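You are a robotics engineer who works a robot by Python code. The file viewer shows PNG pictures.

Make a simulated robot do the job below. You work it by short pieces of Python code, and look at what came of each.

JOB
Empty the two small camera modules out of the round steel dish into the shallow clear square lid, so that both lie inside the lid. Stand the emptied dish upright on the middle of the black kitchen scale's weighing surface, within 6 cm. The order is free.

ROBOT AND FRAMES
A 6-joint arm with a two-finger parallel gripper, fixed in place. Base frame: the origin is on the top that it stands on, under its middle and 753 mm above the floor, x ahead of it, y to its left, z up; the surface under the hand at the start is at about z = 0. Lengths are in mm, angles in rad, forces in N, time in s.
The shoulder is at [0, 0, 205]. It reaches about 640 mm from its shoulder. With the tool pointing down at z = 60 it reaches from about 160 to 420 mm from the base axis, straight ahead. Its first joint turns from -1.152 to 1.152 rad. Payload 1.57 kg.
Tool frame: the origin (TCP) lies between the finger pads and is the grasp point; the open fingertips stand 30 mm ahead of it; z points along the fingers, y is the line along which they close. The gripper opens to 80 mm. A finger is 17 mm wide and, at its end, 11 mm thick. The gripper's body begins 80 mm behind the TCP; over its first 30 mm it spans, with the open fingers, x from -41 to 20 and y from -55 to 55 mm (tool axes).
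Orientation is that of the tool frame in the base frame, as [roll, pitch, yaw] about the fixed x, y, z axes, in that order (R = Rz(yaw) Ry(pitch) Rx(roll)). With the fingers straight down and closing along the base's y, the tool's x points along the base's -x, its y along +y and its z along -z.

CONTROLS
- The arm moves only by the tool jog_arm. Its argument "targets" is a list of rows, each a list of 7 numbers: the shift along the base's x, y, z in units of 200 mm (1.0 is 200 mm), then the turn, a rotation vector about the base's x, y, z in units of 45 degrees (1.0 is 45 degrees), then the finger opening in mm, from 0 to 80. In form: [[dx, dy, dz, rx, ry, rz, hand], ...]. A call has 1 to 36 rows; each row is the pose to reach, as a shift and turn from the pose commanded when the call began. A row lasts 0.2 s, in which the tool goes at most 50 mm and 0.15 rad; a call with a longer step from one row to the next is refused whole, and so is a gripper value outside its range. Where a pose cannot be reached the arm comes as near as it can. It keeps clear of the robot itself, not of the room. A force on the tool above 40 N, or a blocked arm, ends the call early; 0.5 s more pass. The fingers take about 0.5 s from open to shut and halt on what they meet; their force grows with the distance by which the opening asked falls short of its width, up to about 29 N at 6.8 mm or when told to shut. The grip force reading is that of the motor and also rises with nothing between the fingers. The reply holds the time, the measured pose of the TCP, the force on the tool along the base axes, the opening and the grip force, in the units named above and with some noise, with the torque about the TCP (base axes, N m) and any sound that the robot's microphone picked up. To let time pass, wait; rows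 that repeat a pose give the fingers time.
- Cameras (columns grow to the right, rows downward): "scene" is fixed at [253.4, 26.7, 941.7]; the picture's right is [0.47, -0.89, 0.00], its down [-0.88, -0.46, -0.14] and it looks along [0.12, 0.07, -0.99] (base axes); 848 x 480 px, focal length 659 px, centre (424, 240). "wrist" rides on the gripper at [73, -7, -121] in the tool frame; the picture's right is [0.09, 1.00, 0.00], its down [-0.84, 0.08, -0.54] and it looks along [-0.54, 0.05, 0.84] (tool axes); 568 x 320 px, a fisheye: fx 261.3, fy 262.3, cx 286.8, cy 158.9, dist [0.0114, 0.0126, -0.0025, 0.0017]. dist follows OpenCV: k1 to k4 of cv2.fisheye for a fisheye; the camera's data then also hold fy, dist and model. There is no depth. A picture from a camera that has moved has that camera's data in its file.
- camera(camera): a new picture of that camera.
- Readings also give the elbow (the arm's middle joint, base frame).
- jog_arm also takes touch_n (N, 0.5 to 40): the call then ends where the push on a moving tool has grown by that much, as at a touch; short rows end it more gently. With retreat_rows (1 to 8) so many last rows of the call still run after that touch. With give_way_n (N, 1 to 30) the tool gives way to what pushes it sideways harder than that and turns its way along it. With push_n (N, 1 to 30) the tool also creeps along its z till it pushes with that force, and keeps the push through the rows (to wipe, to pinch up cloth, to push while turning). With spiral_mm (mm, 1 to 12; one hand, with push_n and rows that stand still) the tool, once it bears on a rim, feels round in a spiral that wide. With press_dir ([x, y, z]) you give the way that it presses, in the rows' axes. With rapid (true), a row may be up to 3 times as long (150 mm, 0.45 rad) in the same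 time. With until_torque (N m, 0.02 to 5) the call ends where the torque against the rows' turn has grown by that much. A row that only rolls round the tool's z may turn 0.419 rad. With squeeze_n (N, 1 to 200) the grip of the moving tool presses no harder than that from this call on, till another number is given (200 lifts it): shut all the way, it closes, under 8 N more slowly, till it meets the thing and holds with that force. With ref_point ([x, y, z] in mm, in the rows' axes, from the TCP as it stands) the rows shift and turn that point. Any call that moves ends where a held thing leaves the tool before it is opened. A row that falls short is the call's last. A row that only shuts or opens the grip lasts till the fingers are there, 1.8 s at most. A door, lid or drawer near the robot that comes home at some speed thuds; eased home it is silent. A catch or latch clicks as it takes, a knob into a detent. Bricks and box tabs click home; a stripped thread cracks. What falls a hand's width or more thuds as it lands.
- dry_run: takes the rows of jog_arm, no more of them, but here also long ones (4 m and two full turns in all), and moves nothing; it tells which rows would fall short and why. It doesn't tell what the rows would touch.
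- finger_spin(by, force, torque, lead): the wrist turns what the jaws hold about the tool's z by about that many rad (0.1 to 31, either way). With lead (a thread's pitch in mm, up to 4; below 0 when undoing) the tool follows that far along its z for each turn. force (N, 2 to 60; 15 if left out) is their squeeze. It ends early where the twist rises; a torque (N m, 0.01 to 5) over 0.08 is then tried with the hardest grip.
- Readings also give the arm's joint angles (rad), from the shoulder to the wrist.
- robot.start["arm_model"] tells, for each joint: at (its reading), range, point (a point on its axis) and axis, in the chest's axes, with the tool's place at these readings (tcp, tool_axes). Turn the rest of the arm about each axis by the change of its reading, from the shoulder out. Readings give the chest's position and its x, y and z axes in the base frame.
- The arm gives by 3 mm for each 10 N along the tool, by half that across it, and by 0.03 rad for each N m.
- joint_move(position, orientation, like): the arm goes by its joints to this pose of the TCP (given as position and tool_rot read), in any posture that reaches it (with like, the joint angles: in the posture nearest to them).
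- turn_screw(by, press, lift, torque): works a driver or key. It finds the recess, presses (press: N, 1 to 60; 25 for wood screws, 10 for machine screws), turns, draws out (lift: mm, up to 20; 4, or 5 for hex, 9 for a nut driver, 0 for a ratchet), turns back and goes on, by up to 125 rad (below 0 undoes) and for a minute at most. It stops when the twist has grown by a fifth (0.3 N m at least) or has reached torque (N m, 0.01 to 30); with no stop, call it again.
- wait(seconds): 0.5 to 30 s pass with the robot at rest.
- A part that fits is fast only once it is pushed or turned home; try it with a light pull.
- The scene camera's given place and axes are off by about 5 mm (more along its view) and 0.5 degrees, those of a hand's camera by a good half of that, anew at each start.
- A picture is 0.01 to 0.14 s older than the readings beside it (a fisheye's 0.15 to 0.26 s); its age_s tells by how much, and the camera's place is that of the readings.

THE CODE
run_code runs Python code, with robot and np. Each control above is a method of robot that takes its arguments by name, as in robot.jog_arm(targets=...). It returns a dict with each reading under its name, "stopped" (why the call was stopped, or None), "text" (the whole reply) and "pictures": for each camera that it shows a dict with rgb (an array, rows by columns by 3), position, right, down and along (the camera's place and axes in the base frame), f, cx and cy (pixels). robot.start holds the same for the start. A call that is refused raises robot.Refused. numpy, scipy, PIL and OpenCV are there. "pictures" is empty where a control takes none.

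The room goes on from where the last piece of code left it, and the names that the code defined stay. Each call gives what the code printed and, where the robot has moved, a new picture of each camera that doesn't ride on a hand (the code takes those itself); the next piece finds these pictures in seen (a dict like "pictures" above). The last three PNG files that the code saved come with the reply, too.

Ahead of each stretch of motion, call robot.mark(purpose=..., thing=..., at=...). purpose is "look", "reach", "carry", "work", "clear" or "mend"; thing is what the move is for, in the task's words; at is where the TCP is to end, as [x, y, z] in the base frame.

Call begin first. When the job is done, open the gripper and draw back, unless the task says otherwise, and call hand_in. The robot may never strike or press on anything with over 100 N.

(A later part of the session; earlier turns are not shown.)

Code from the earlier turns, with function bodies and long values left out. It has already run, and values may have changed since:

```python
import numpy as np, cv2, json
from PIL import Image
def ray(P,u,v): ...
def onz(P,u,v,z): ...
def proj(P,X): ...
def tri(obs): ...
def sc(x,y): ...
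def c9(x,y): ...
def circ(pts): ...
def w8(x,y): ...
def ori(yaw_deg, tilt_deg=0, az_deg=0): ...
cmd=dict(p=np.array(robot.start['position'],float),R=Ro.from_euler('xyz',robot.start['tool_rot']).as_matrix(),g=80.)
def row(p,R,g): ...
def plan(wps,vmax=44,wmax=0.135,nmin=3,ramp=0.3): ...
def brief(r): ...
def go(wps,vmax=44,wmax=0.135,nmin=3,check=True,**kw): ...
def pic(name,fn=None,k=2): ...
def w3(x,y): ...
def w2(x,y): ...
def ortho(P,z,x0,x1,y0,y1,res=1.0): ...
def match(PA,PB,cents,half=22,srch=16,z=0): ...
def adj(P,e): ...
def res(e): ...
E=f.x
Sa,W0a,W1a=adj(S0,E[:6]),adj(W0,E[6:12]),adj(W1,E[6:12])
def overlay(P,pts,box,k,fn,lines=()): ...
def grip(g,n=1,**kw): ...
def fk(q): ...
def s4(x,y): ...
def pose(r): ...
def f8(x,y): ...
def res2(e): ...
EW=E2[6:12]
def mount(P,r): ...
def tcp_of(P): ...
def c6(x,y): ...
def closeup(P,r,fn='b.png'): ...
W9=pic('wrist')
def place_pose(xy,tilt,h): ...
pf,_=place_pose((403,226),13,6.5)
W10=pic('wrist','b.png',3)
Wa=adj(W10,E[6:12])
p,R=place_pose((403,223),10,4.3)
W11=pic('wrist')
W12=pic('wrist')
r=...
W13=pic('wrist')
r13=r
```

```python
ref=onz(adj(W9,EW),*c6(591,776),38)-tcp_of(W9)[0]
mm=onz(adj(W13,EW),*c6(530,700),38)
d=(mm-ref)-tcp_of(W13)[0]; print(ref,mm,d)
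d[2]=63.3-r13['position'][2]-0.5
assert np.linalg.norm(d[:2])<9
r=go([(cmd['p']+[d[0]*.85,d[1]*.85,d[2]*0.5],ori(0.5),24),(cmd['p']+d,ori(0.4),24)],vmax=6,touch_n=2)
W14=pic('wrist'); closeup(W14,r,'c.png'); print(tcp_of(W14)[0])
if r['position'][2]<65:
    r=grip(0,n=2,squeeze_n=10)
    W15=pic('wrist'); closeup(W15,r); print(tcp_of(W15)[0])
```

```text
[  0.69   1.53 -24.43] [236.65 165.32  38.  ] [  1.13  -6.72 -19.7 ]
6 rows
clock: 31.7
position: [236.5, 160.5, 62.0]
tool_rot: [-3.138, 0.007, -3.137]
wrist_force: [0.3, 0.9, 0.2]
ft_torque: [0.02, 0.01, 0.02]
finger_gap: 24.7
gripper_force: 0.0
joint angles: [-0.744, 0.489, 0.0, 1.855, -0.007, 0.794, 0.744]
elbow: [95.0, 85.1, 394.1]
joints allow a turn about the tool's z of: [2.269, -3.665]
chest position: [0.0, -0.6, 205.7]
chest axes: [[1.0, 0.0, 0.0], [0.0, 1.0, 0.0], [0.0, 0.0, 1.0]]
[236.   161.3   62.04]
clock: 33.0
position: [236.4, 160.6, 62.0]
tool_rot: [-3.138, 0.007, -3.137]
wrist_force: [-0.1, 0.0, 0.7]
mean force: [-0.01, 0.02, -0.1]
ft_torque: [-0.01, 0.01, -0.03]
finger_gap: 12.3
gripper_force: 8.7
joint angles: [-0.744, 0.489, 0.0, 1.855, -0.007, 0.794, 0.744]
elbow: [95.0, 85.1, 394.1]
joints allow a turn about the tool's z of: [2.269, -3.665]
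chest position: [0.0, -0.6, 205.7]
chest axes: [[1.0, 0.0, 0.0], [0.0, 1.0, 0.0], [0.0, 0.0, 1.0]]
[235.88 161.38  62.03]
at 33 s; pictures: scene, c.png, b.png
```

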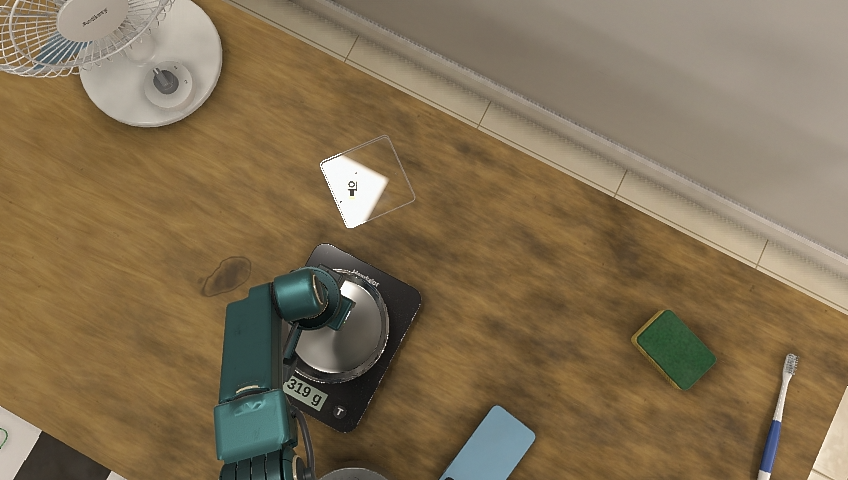

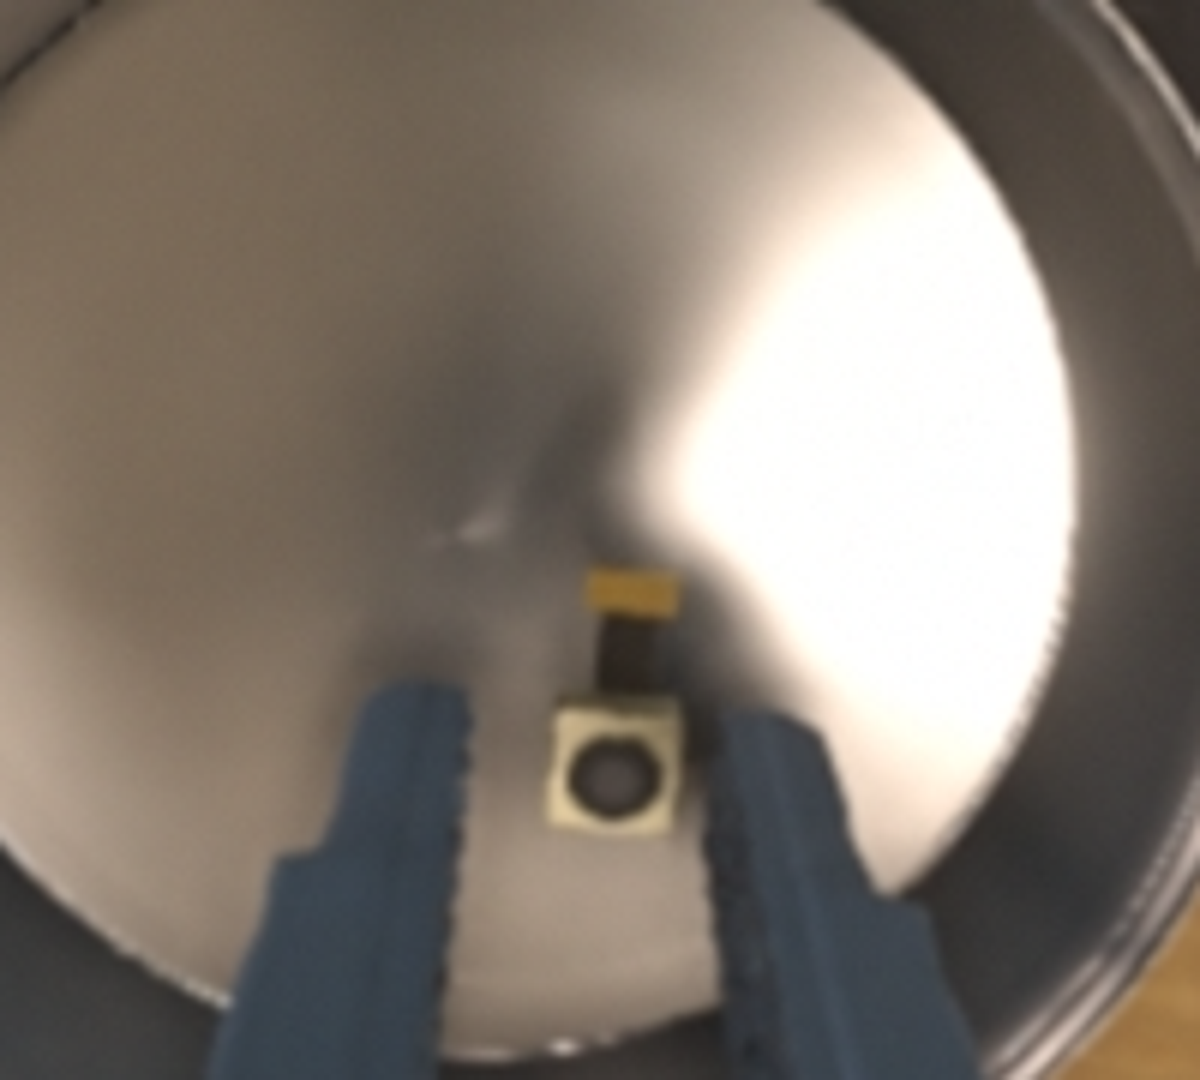

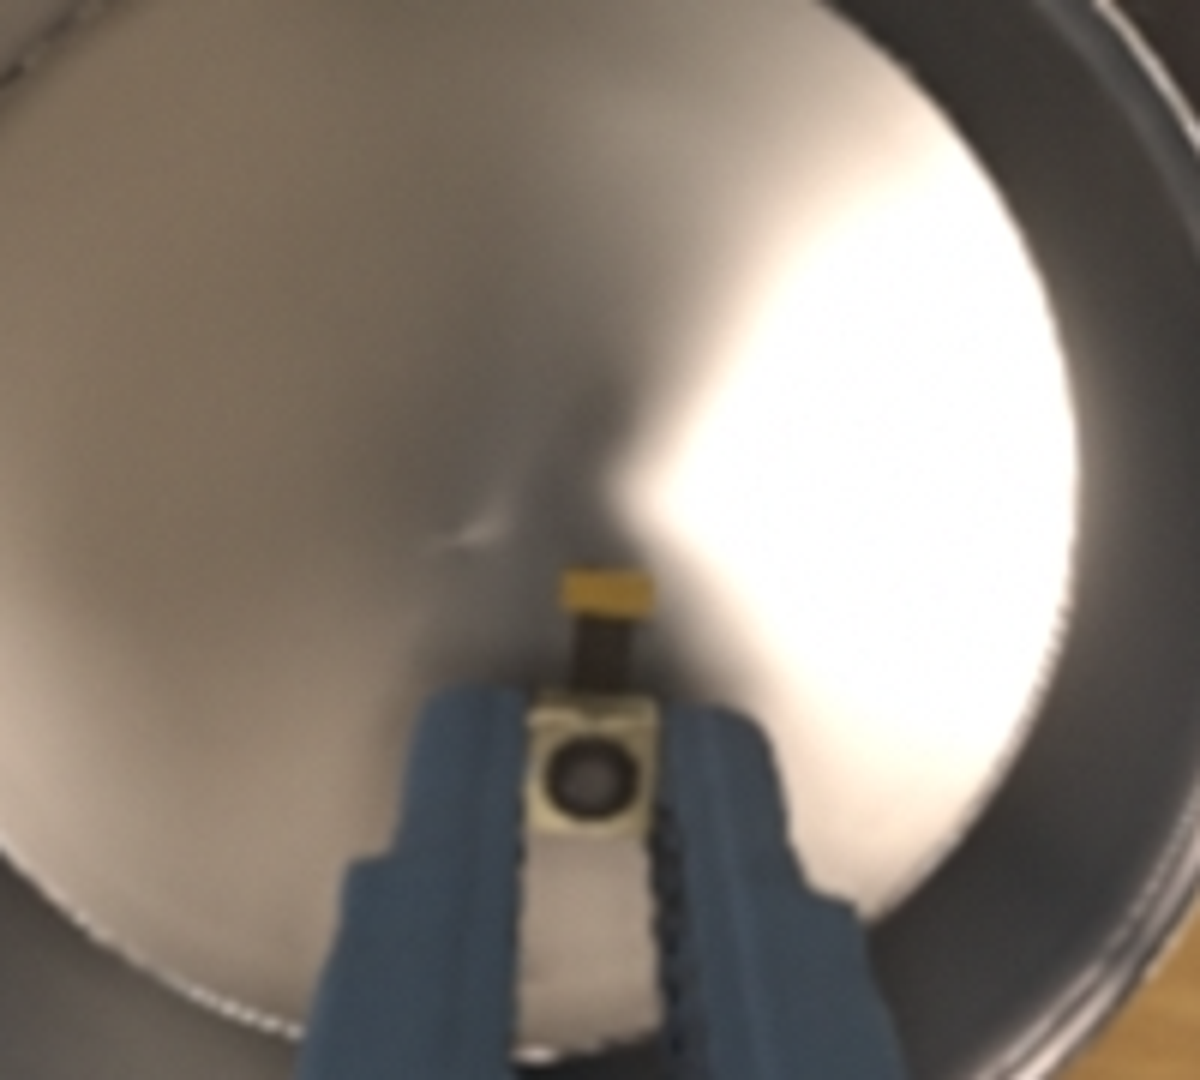

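```python
p,R=place_pose((418,191),10,18)
pf,Rf=place_pose((418,191),10,4.3)
robot.mark(purpose='carry',thing='second camera module',at=[float(v) for v in pf])
r=go([((240,160,106),ori(1.5),0),((325,174,110),ori(14,5,24),0),(p,R,0)],vmax=34)
W16=pic('wrist','b.png',3); print(tcp_of(W16)[0])
```

```text
12 rows
clock: 35.9
position: [413.3, 191.2, 50.1]
tool_rot: [-3.138, 0.176, -2.717]
wrist_force: [-0.2, 0.2, 0.2]
ft_torque: [-0.02, 0.02, -0.01]
finger_gap: 12.3
gripper_force: 8.7
joint angles: [-0.534, 1.223, 0.0, 0.473, -0.024, 1.271, 0.113]
elbow: [189.7, 113.1, 260.6]
joints allow a turn about the tool's z of: [2.793, -2.967]
chest position: [0.0, -0.6, 205.7]
chest axes: [[1.0, 0.0, 0.0], [0.0, 1.0, 0.0], [0.0, 0.0, 1.0]]
[412.86 191.66  49.45]
at 36 s; pictures: scene, b.png
```

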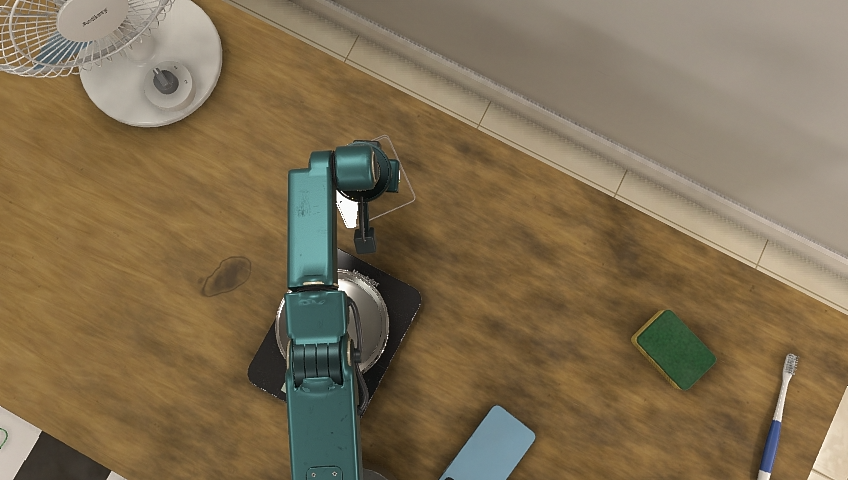

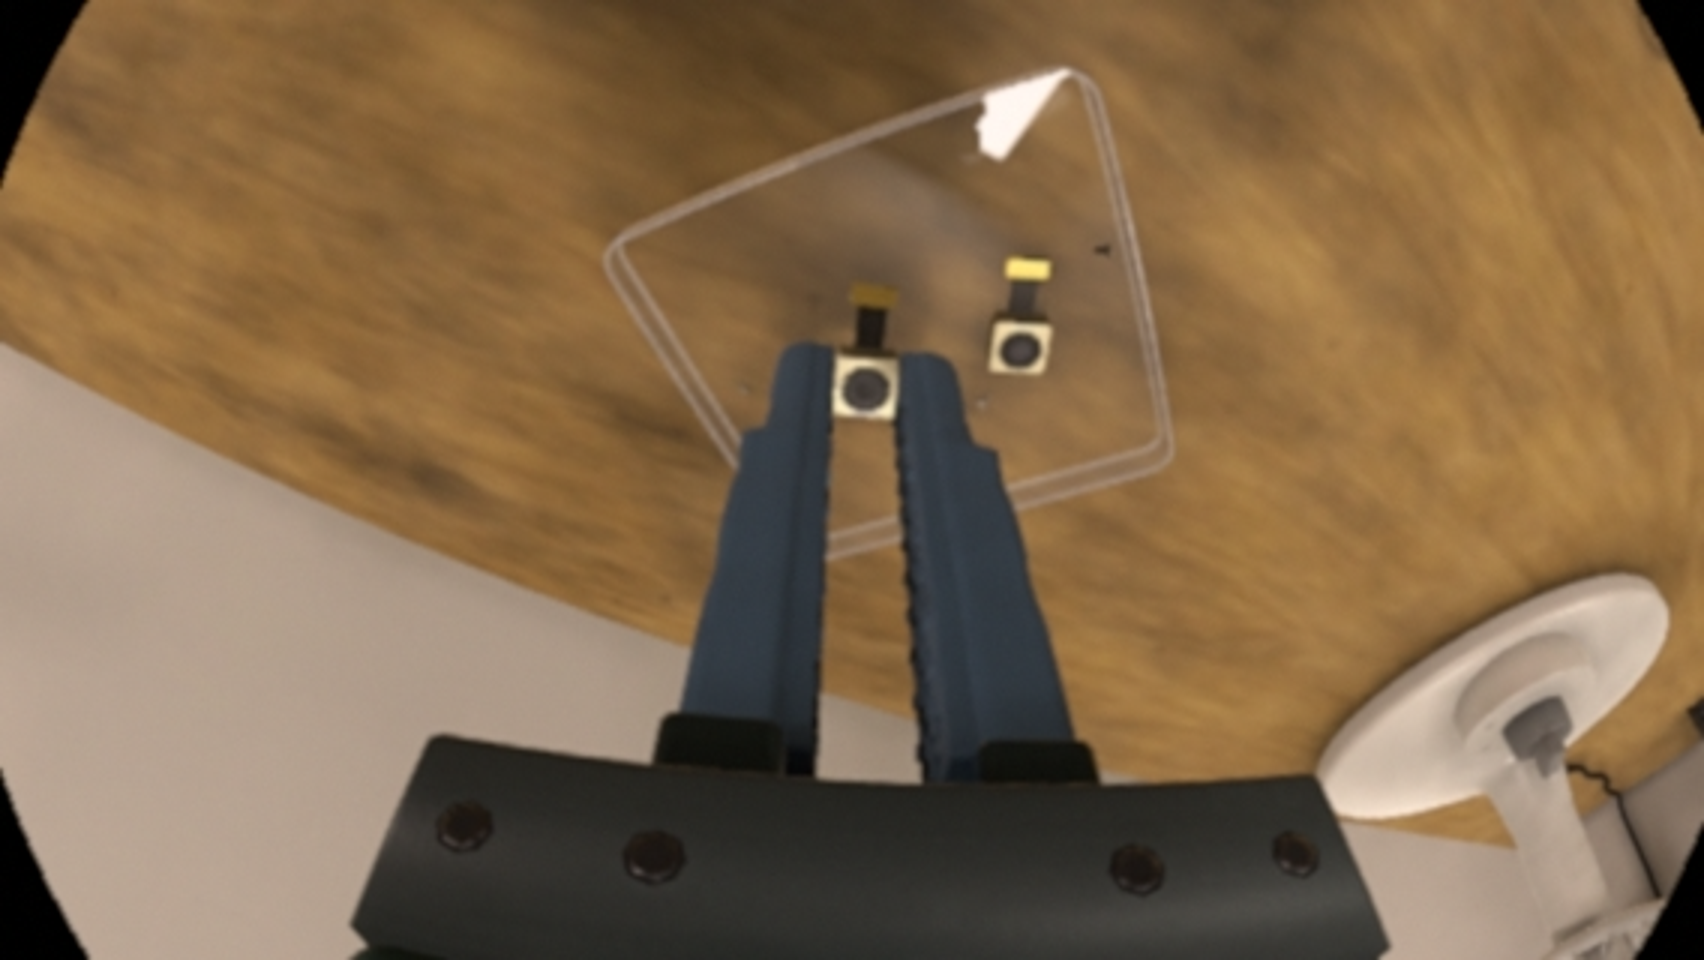

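```python
r=go([(pf,Rf,0)],vmax=5,touch_n=1.8)
if r['position'][2]<39:
    cmd['p']=np.array([pf[0],pf[1],r['position'][2]]); cmd['R']=Rf
    robot.mark(purpose='clear',thing='second camera module',at=[170,190,250])
    r=grip(24,n=2)
    W17=pic('wrist'); closeup(W17,r,'c.png')
    r=go([((398,184,85),ori(24,11,24),28),((170,190,250),ori(10),80)],vmax=42)
    W18=pic('wrist','b.png',3)
    S18=pic('scene'); Image.fromarray(S18['rgb']).crop((220,120,460,450)).resize((960,1320),Image.LANCZOS).save('a.png')
```

```text
5 rows
clock: 37.5
position: [413.1, 189.2, 35.8]
tool_rot: [-3.138, 0.178, -2.717]
wrist_force: [-0.4, 1.0, 0.1]
ft_torque: [0.0, 0.02, -0.01]
finger_gap: 12.3
gripper_force: 9.1
joint angles: [-0.532, 1.225, 0.0, 0.545, -0.024, 1.196, 0.113]
elbow: [191.6, 112.3, 260.1]
joints allow a turn about the tool's z of: [2.793, -2.967]
chest position: [0.0, -0.6, 205.7]
chest axes: [[1.0, 0.0, 0.0], [0.0, 1.0, 0.0], [0.0, 0.0, 1.0]]
clock: 38.2
position: [413.2, 189.2, 35.7]
tool_rot: [-3.138, 0.178, -2.717]
wrist_force: [0.0, -0.3, 0.8]
mean force: [0.08, 0.18, 0.37]
ft_torque: [-0.05, 0.03, 0.01]
finger_gap: 24.3
gripper_force: 0.0
joint angles: [-0.532, 1.225, 0.0, 0.545, -0.024, 1.196, 0.113]
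elbow: [191.6, 112.3, 260.1]
joints allow a turn about the tool's z of: [2.793, -2.967]
chest position: [0.0, -0.6, 205.7]
chest axes: [[1.0, 0.0, 0.0], [0.0, 1.0, 0.0], [0.0, 0.0, 1.0]]
12 rows
clock: 41.1
position: [169.0, 193.4, 249.2]
tool_rot: [-3.141, 0.006, -2.966]
wrist_force: [0.5, 0.0, -0.2]
ft_torque: [0.02, -0.01, 0.0]
finger_gap: 78.7
gripper_force: 0.2
joint angles: [-1.014, 0.168, 0.0, 1.321, -0.007, 1.649, 0.838]
elbow: [31.5, 50.8, 427.1]
joints allow a turn about the tool's z of: [2.094, -3.84]
chest position: [0.0, -0.6, 205.7]
chest axes: [[1.0, 0.0, 0.0], [0.0, 1.0, 0.0], [0.0, 0.0, 1.0]]
at 41 s; pictures: scene, c.png, b.png, a.png
```

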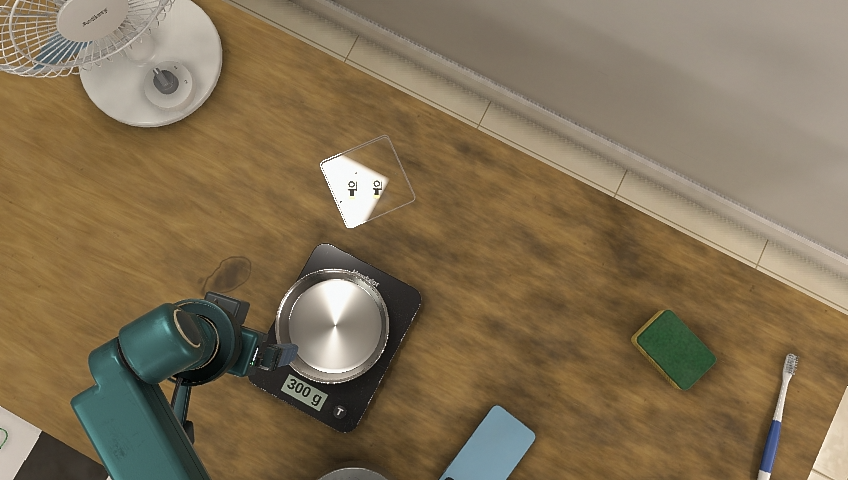

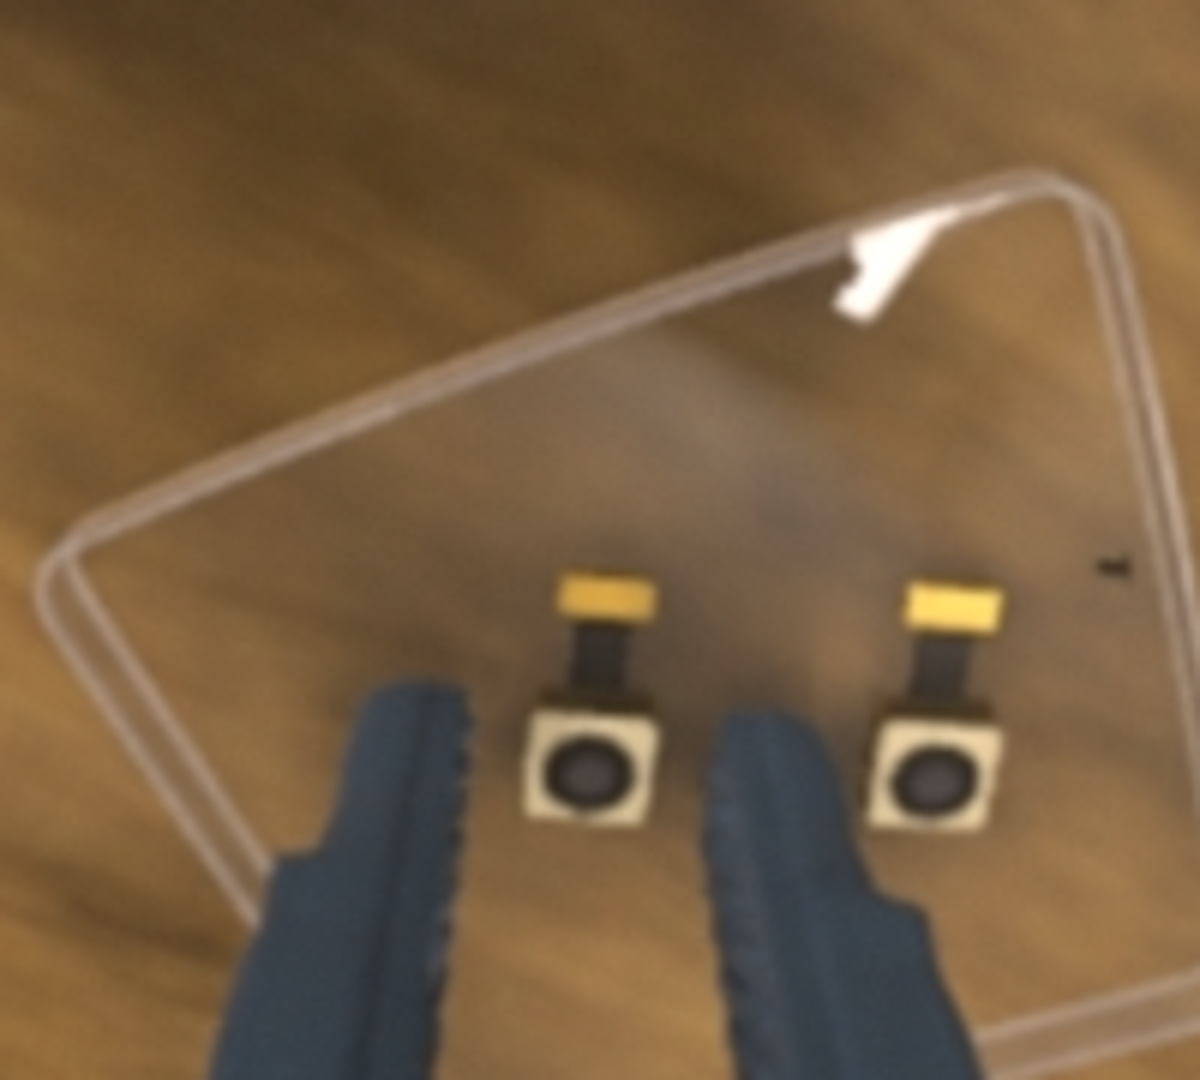

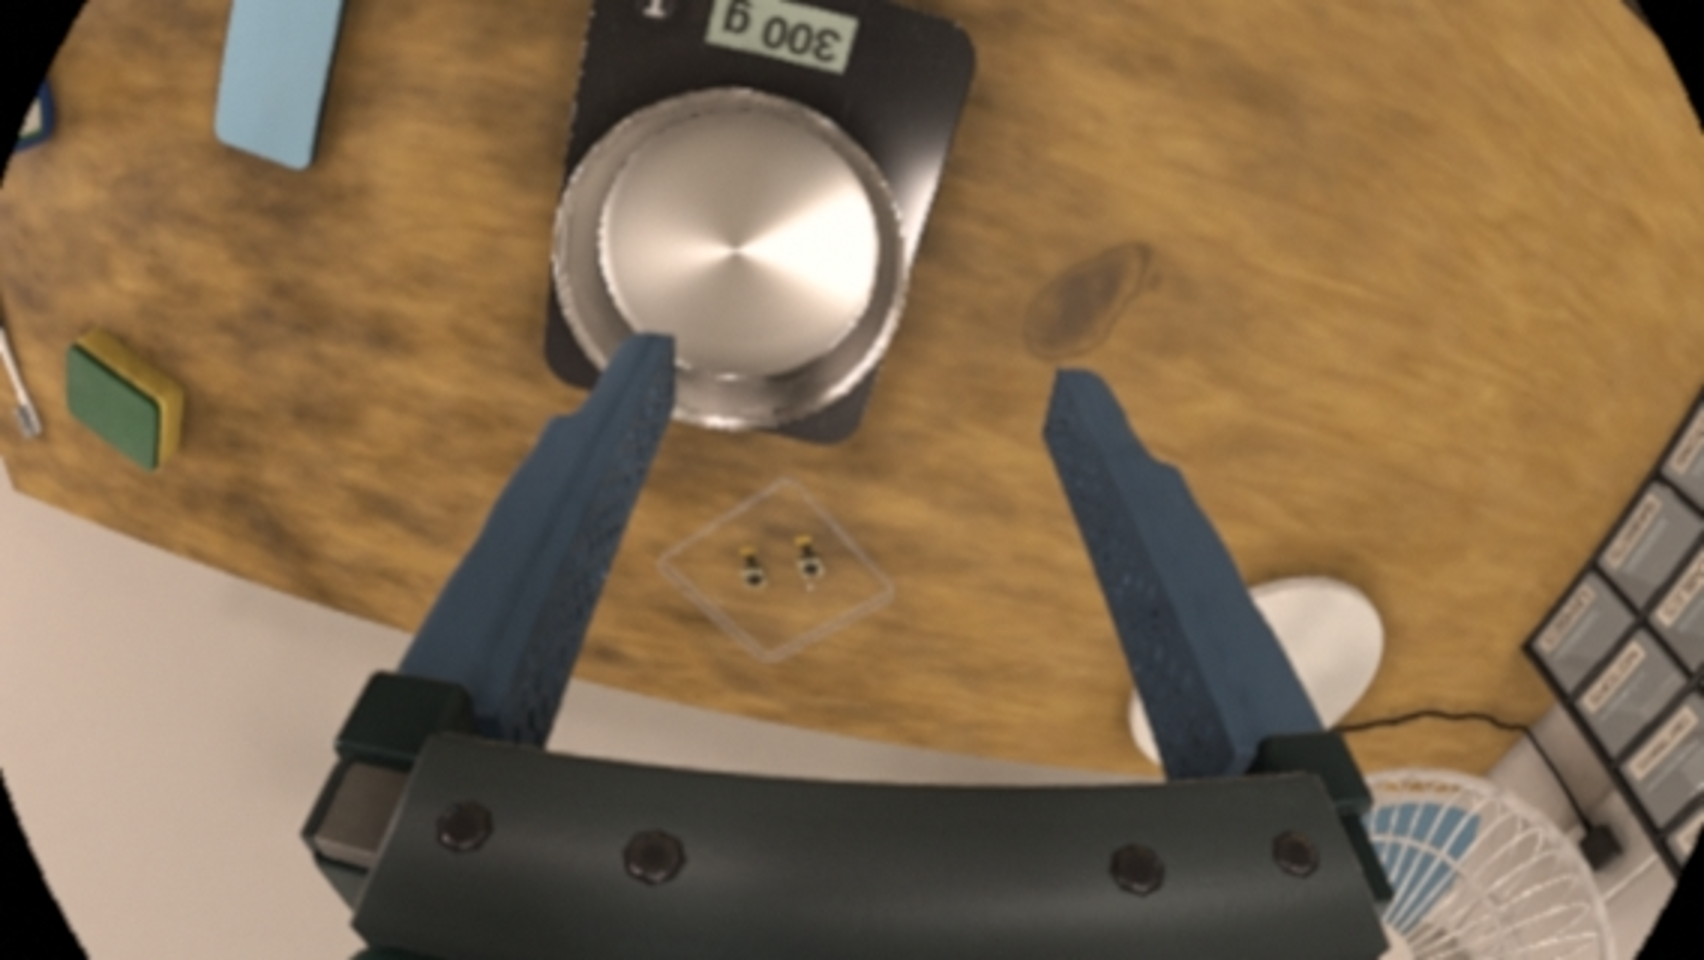

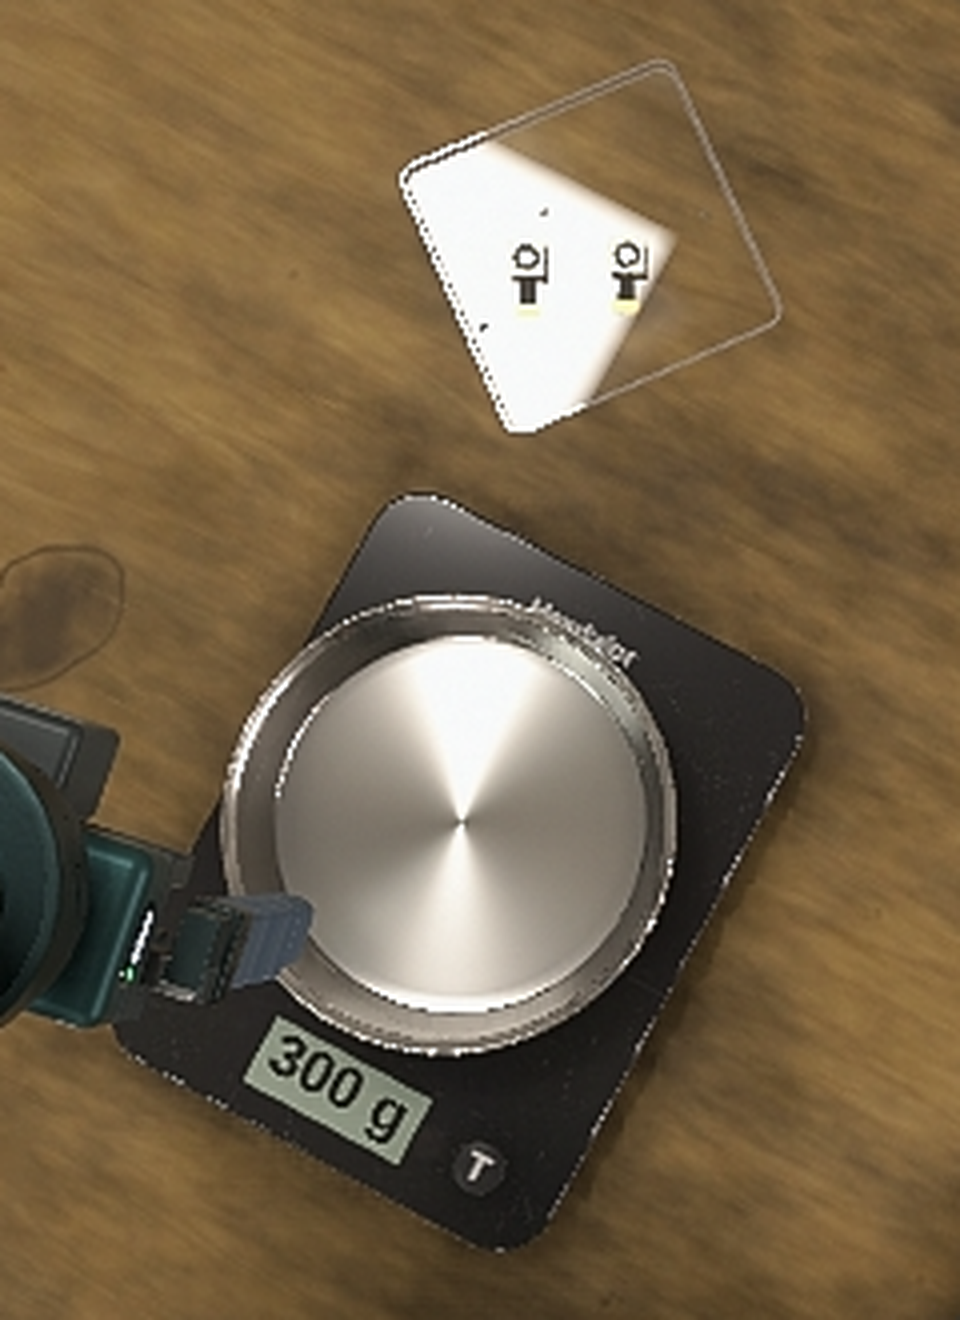

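Request:
hand_in()

```text
Handed in.
```

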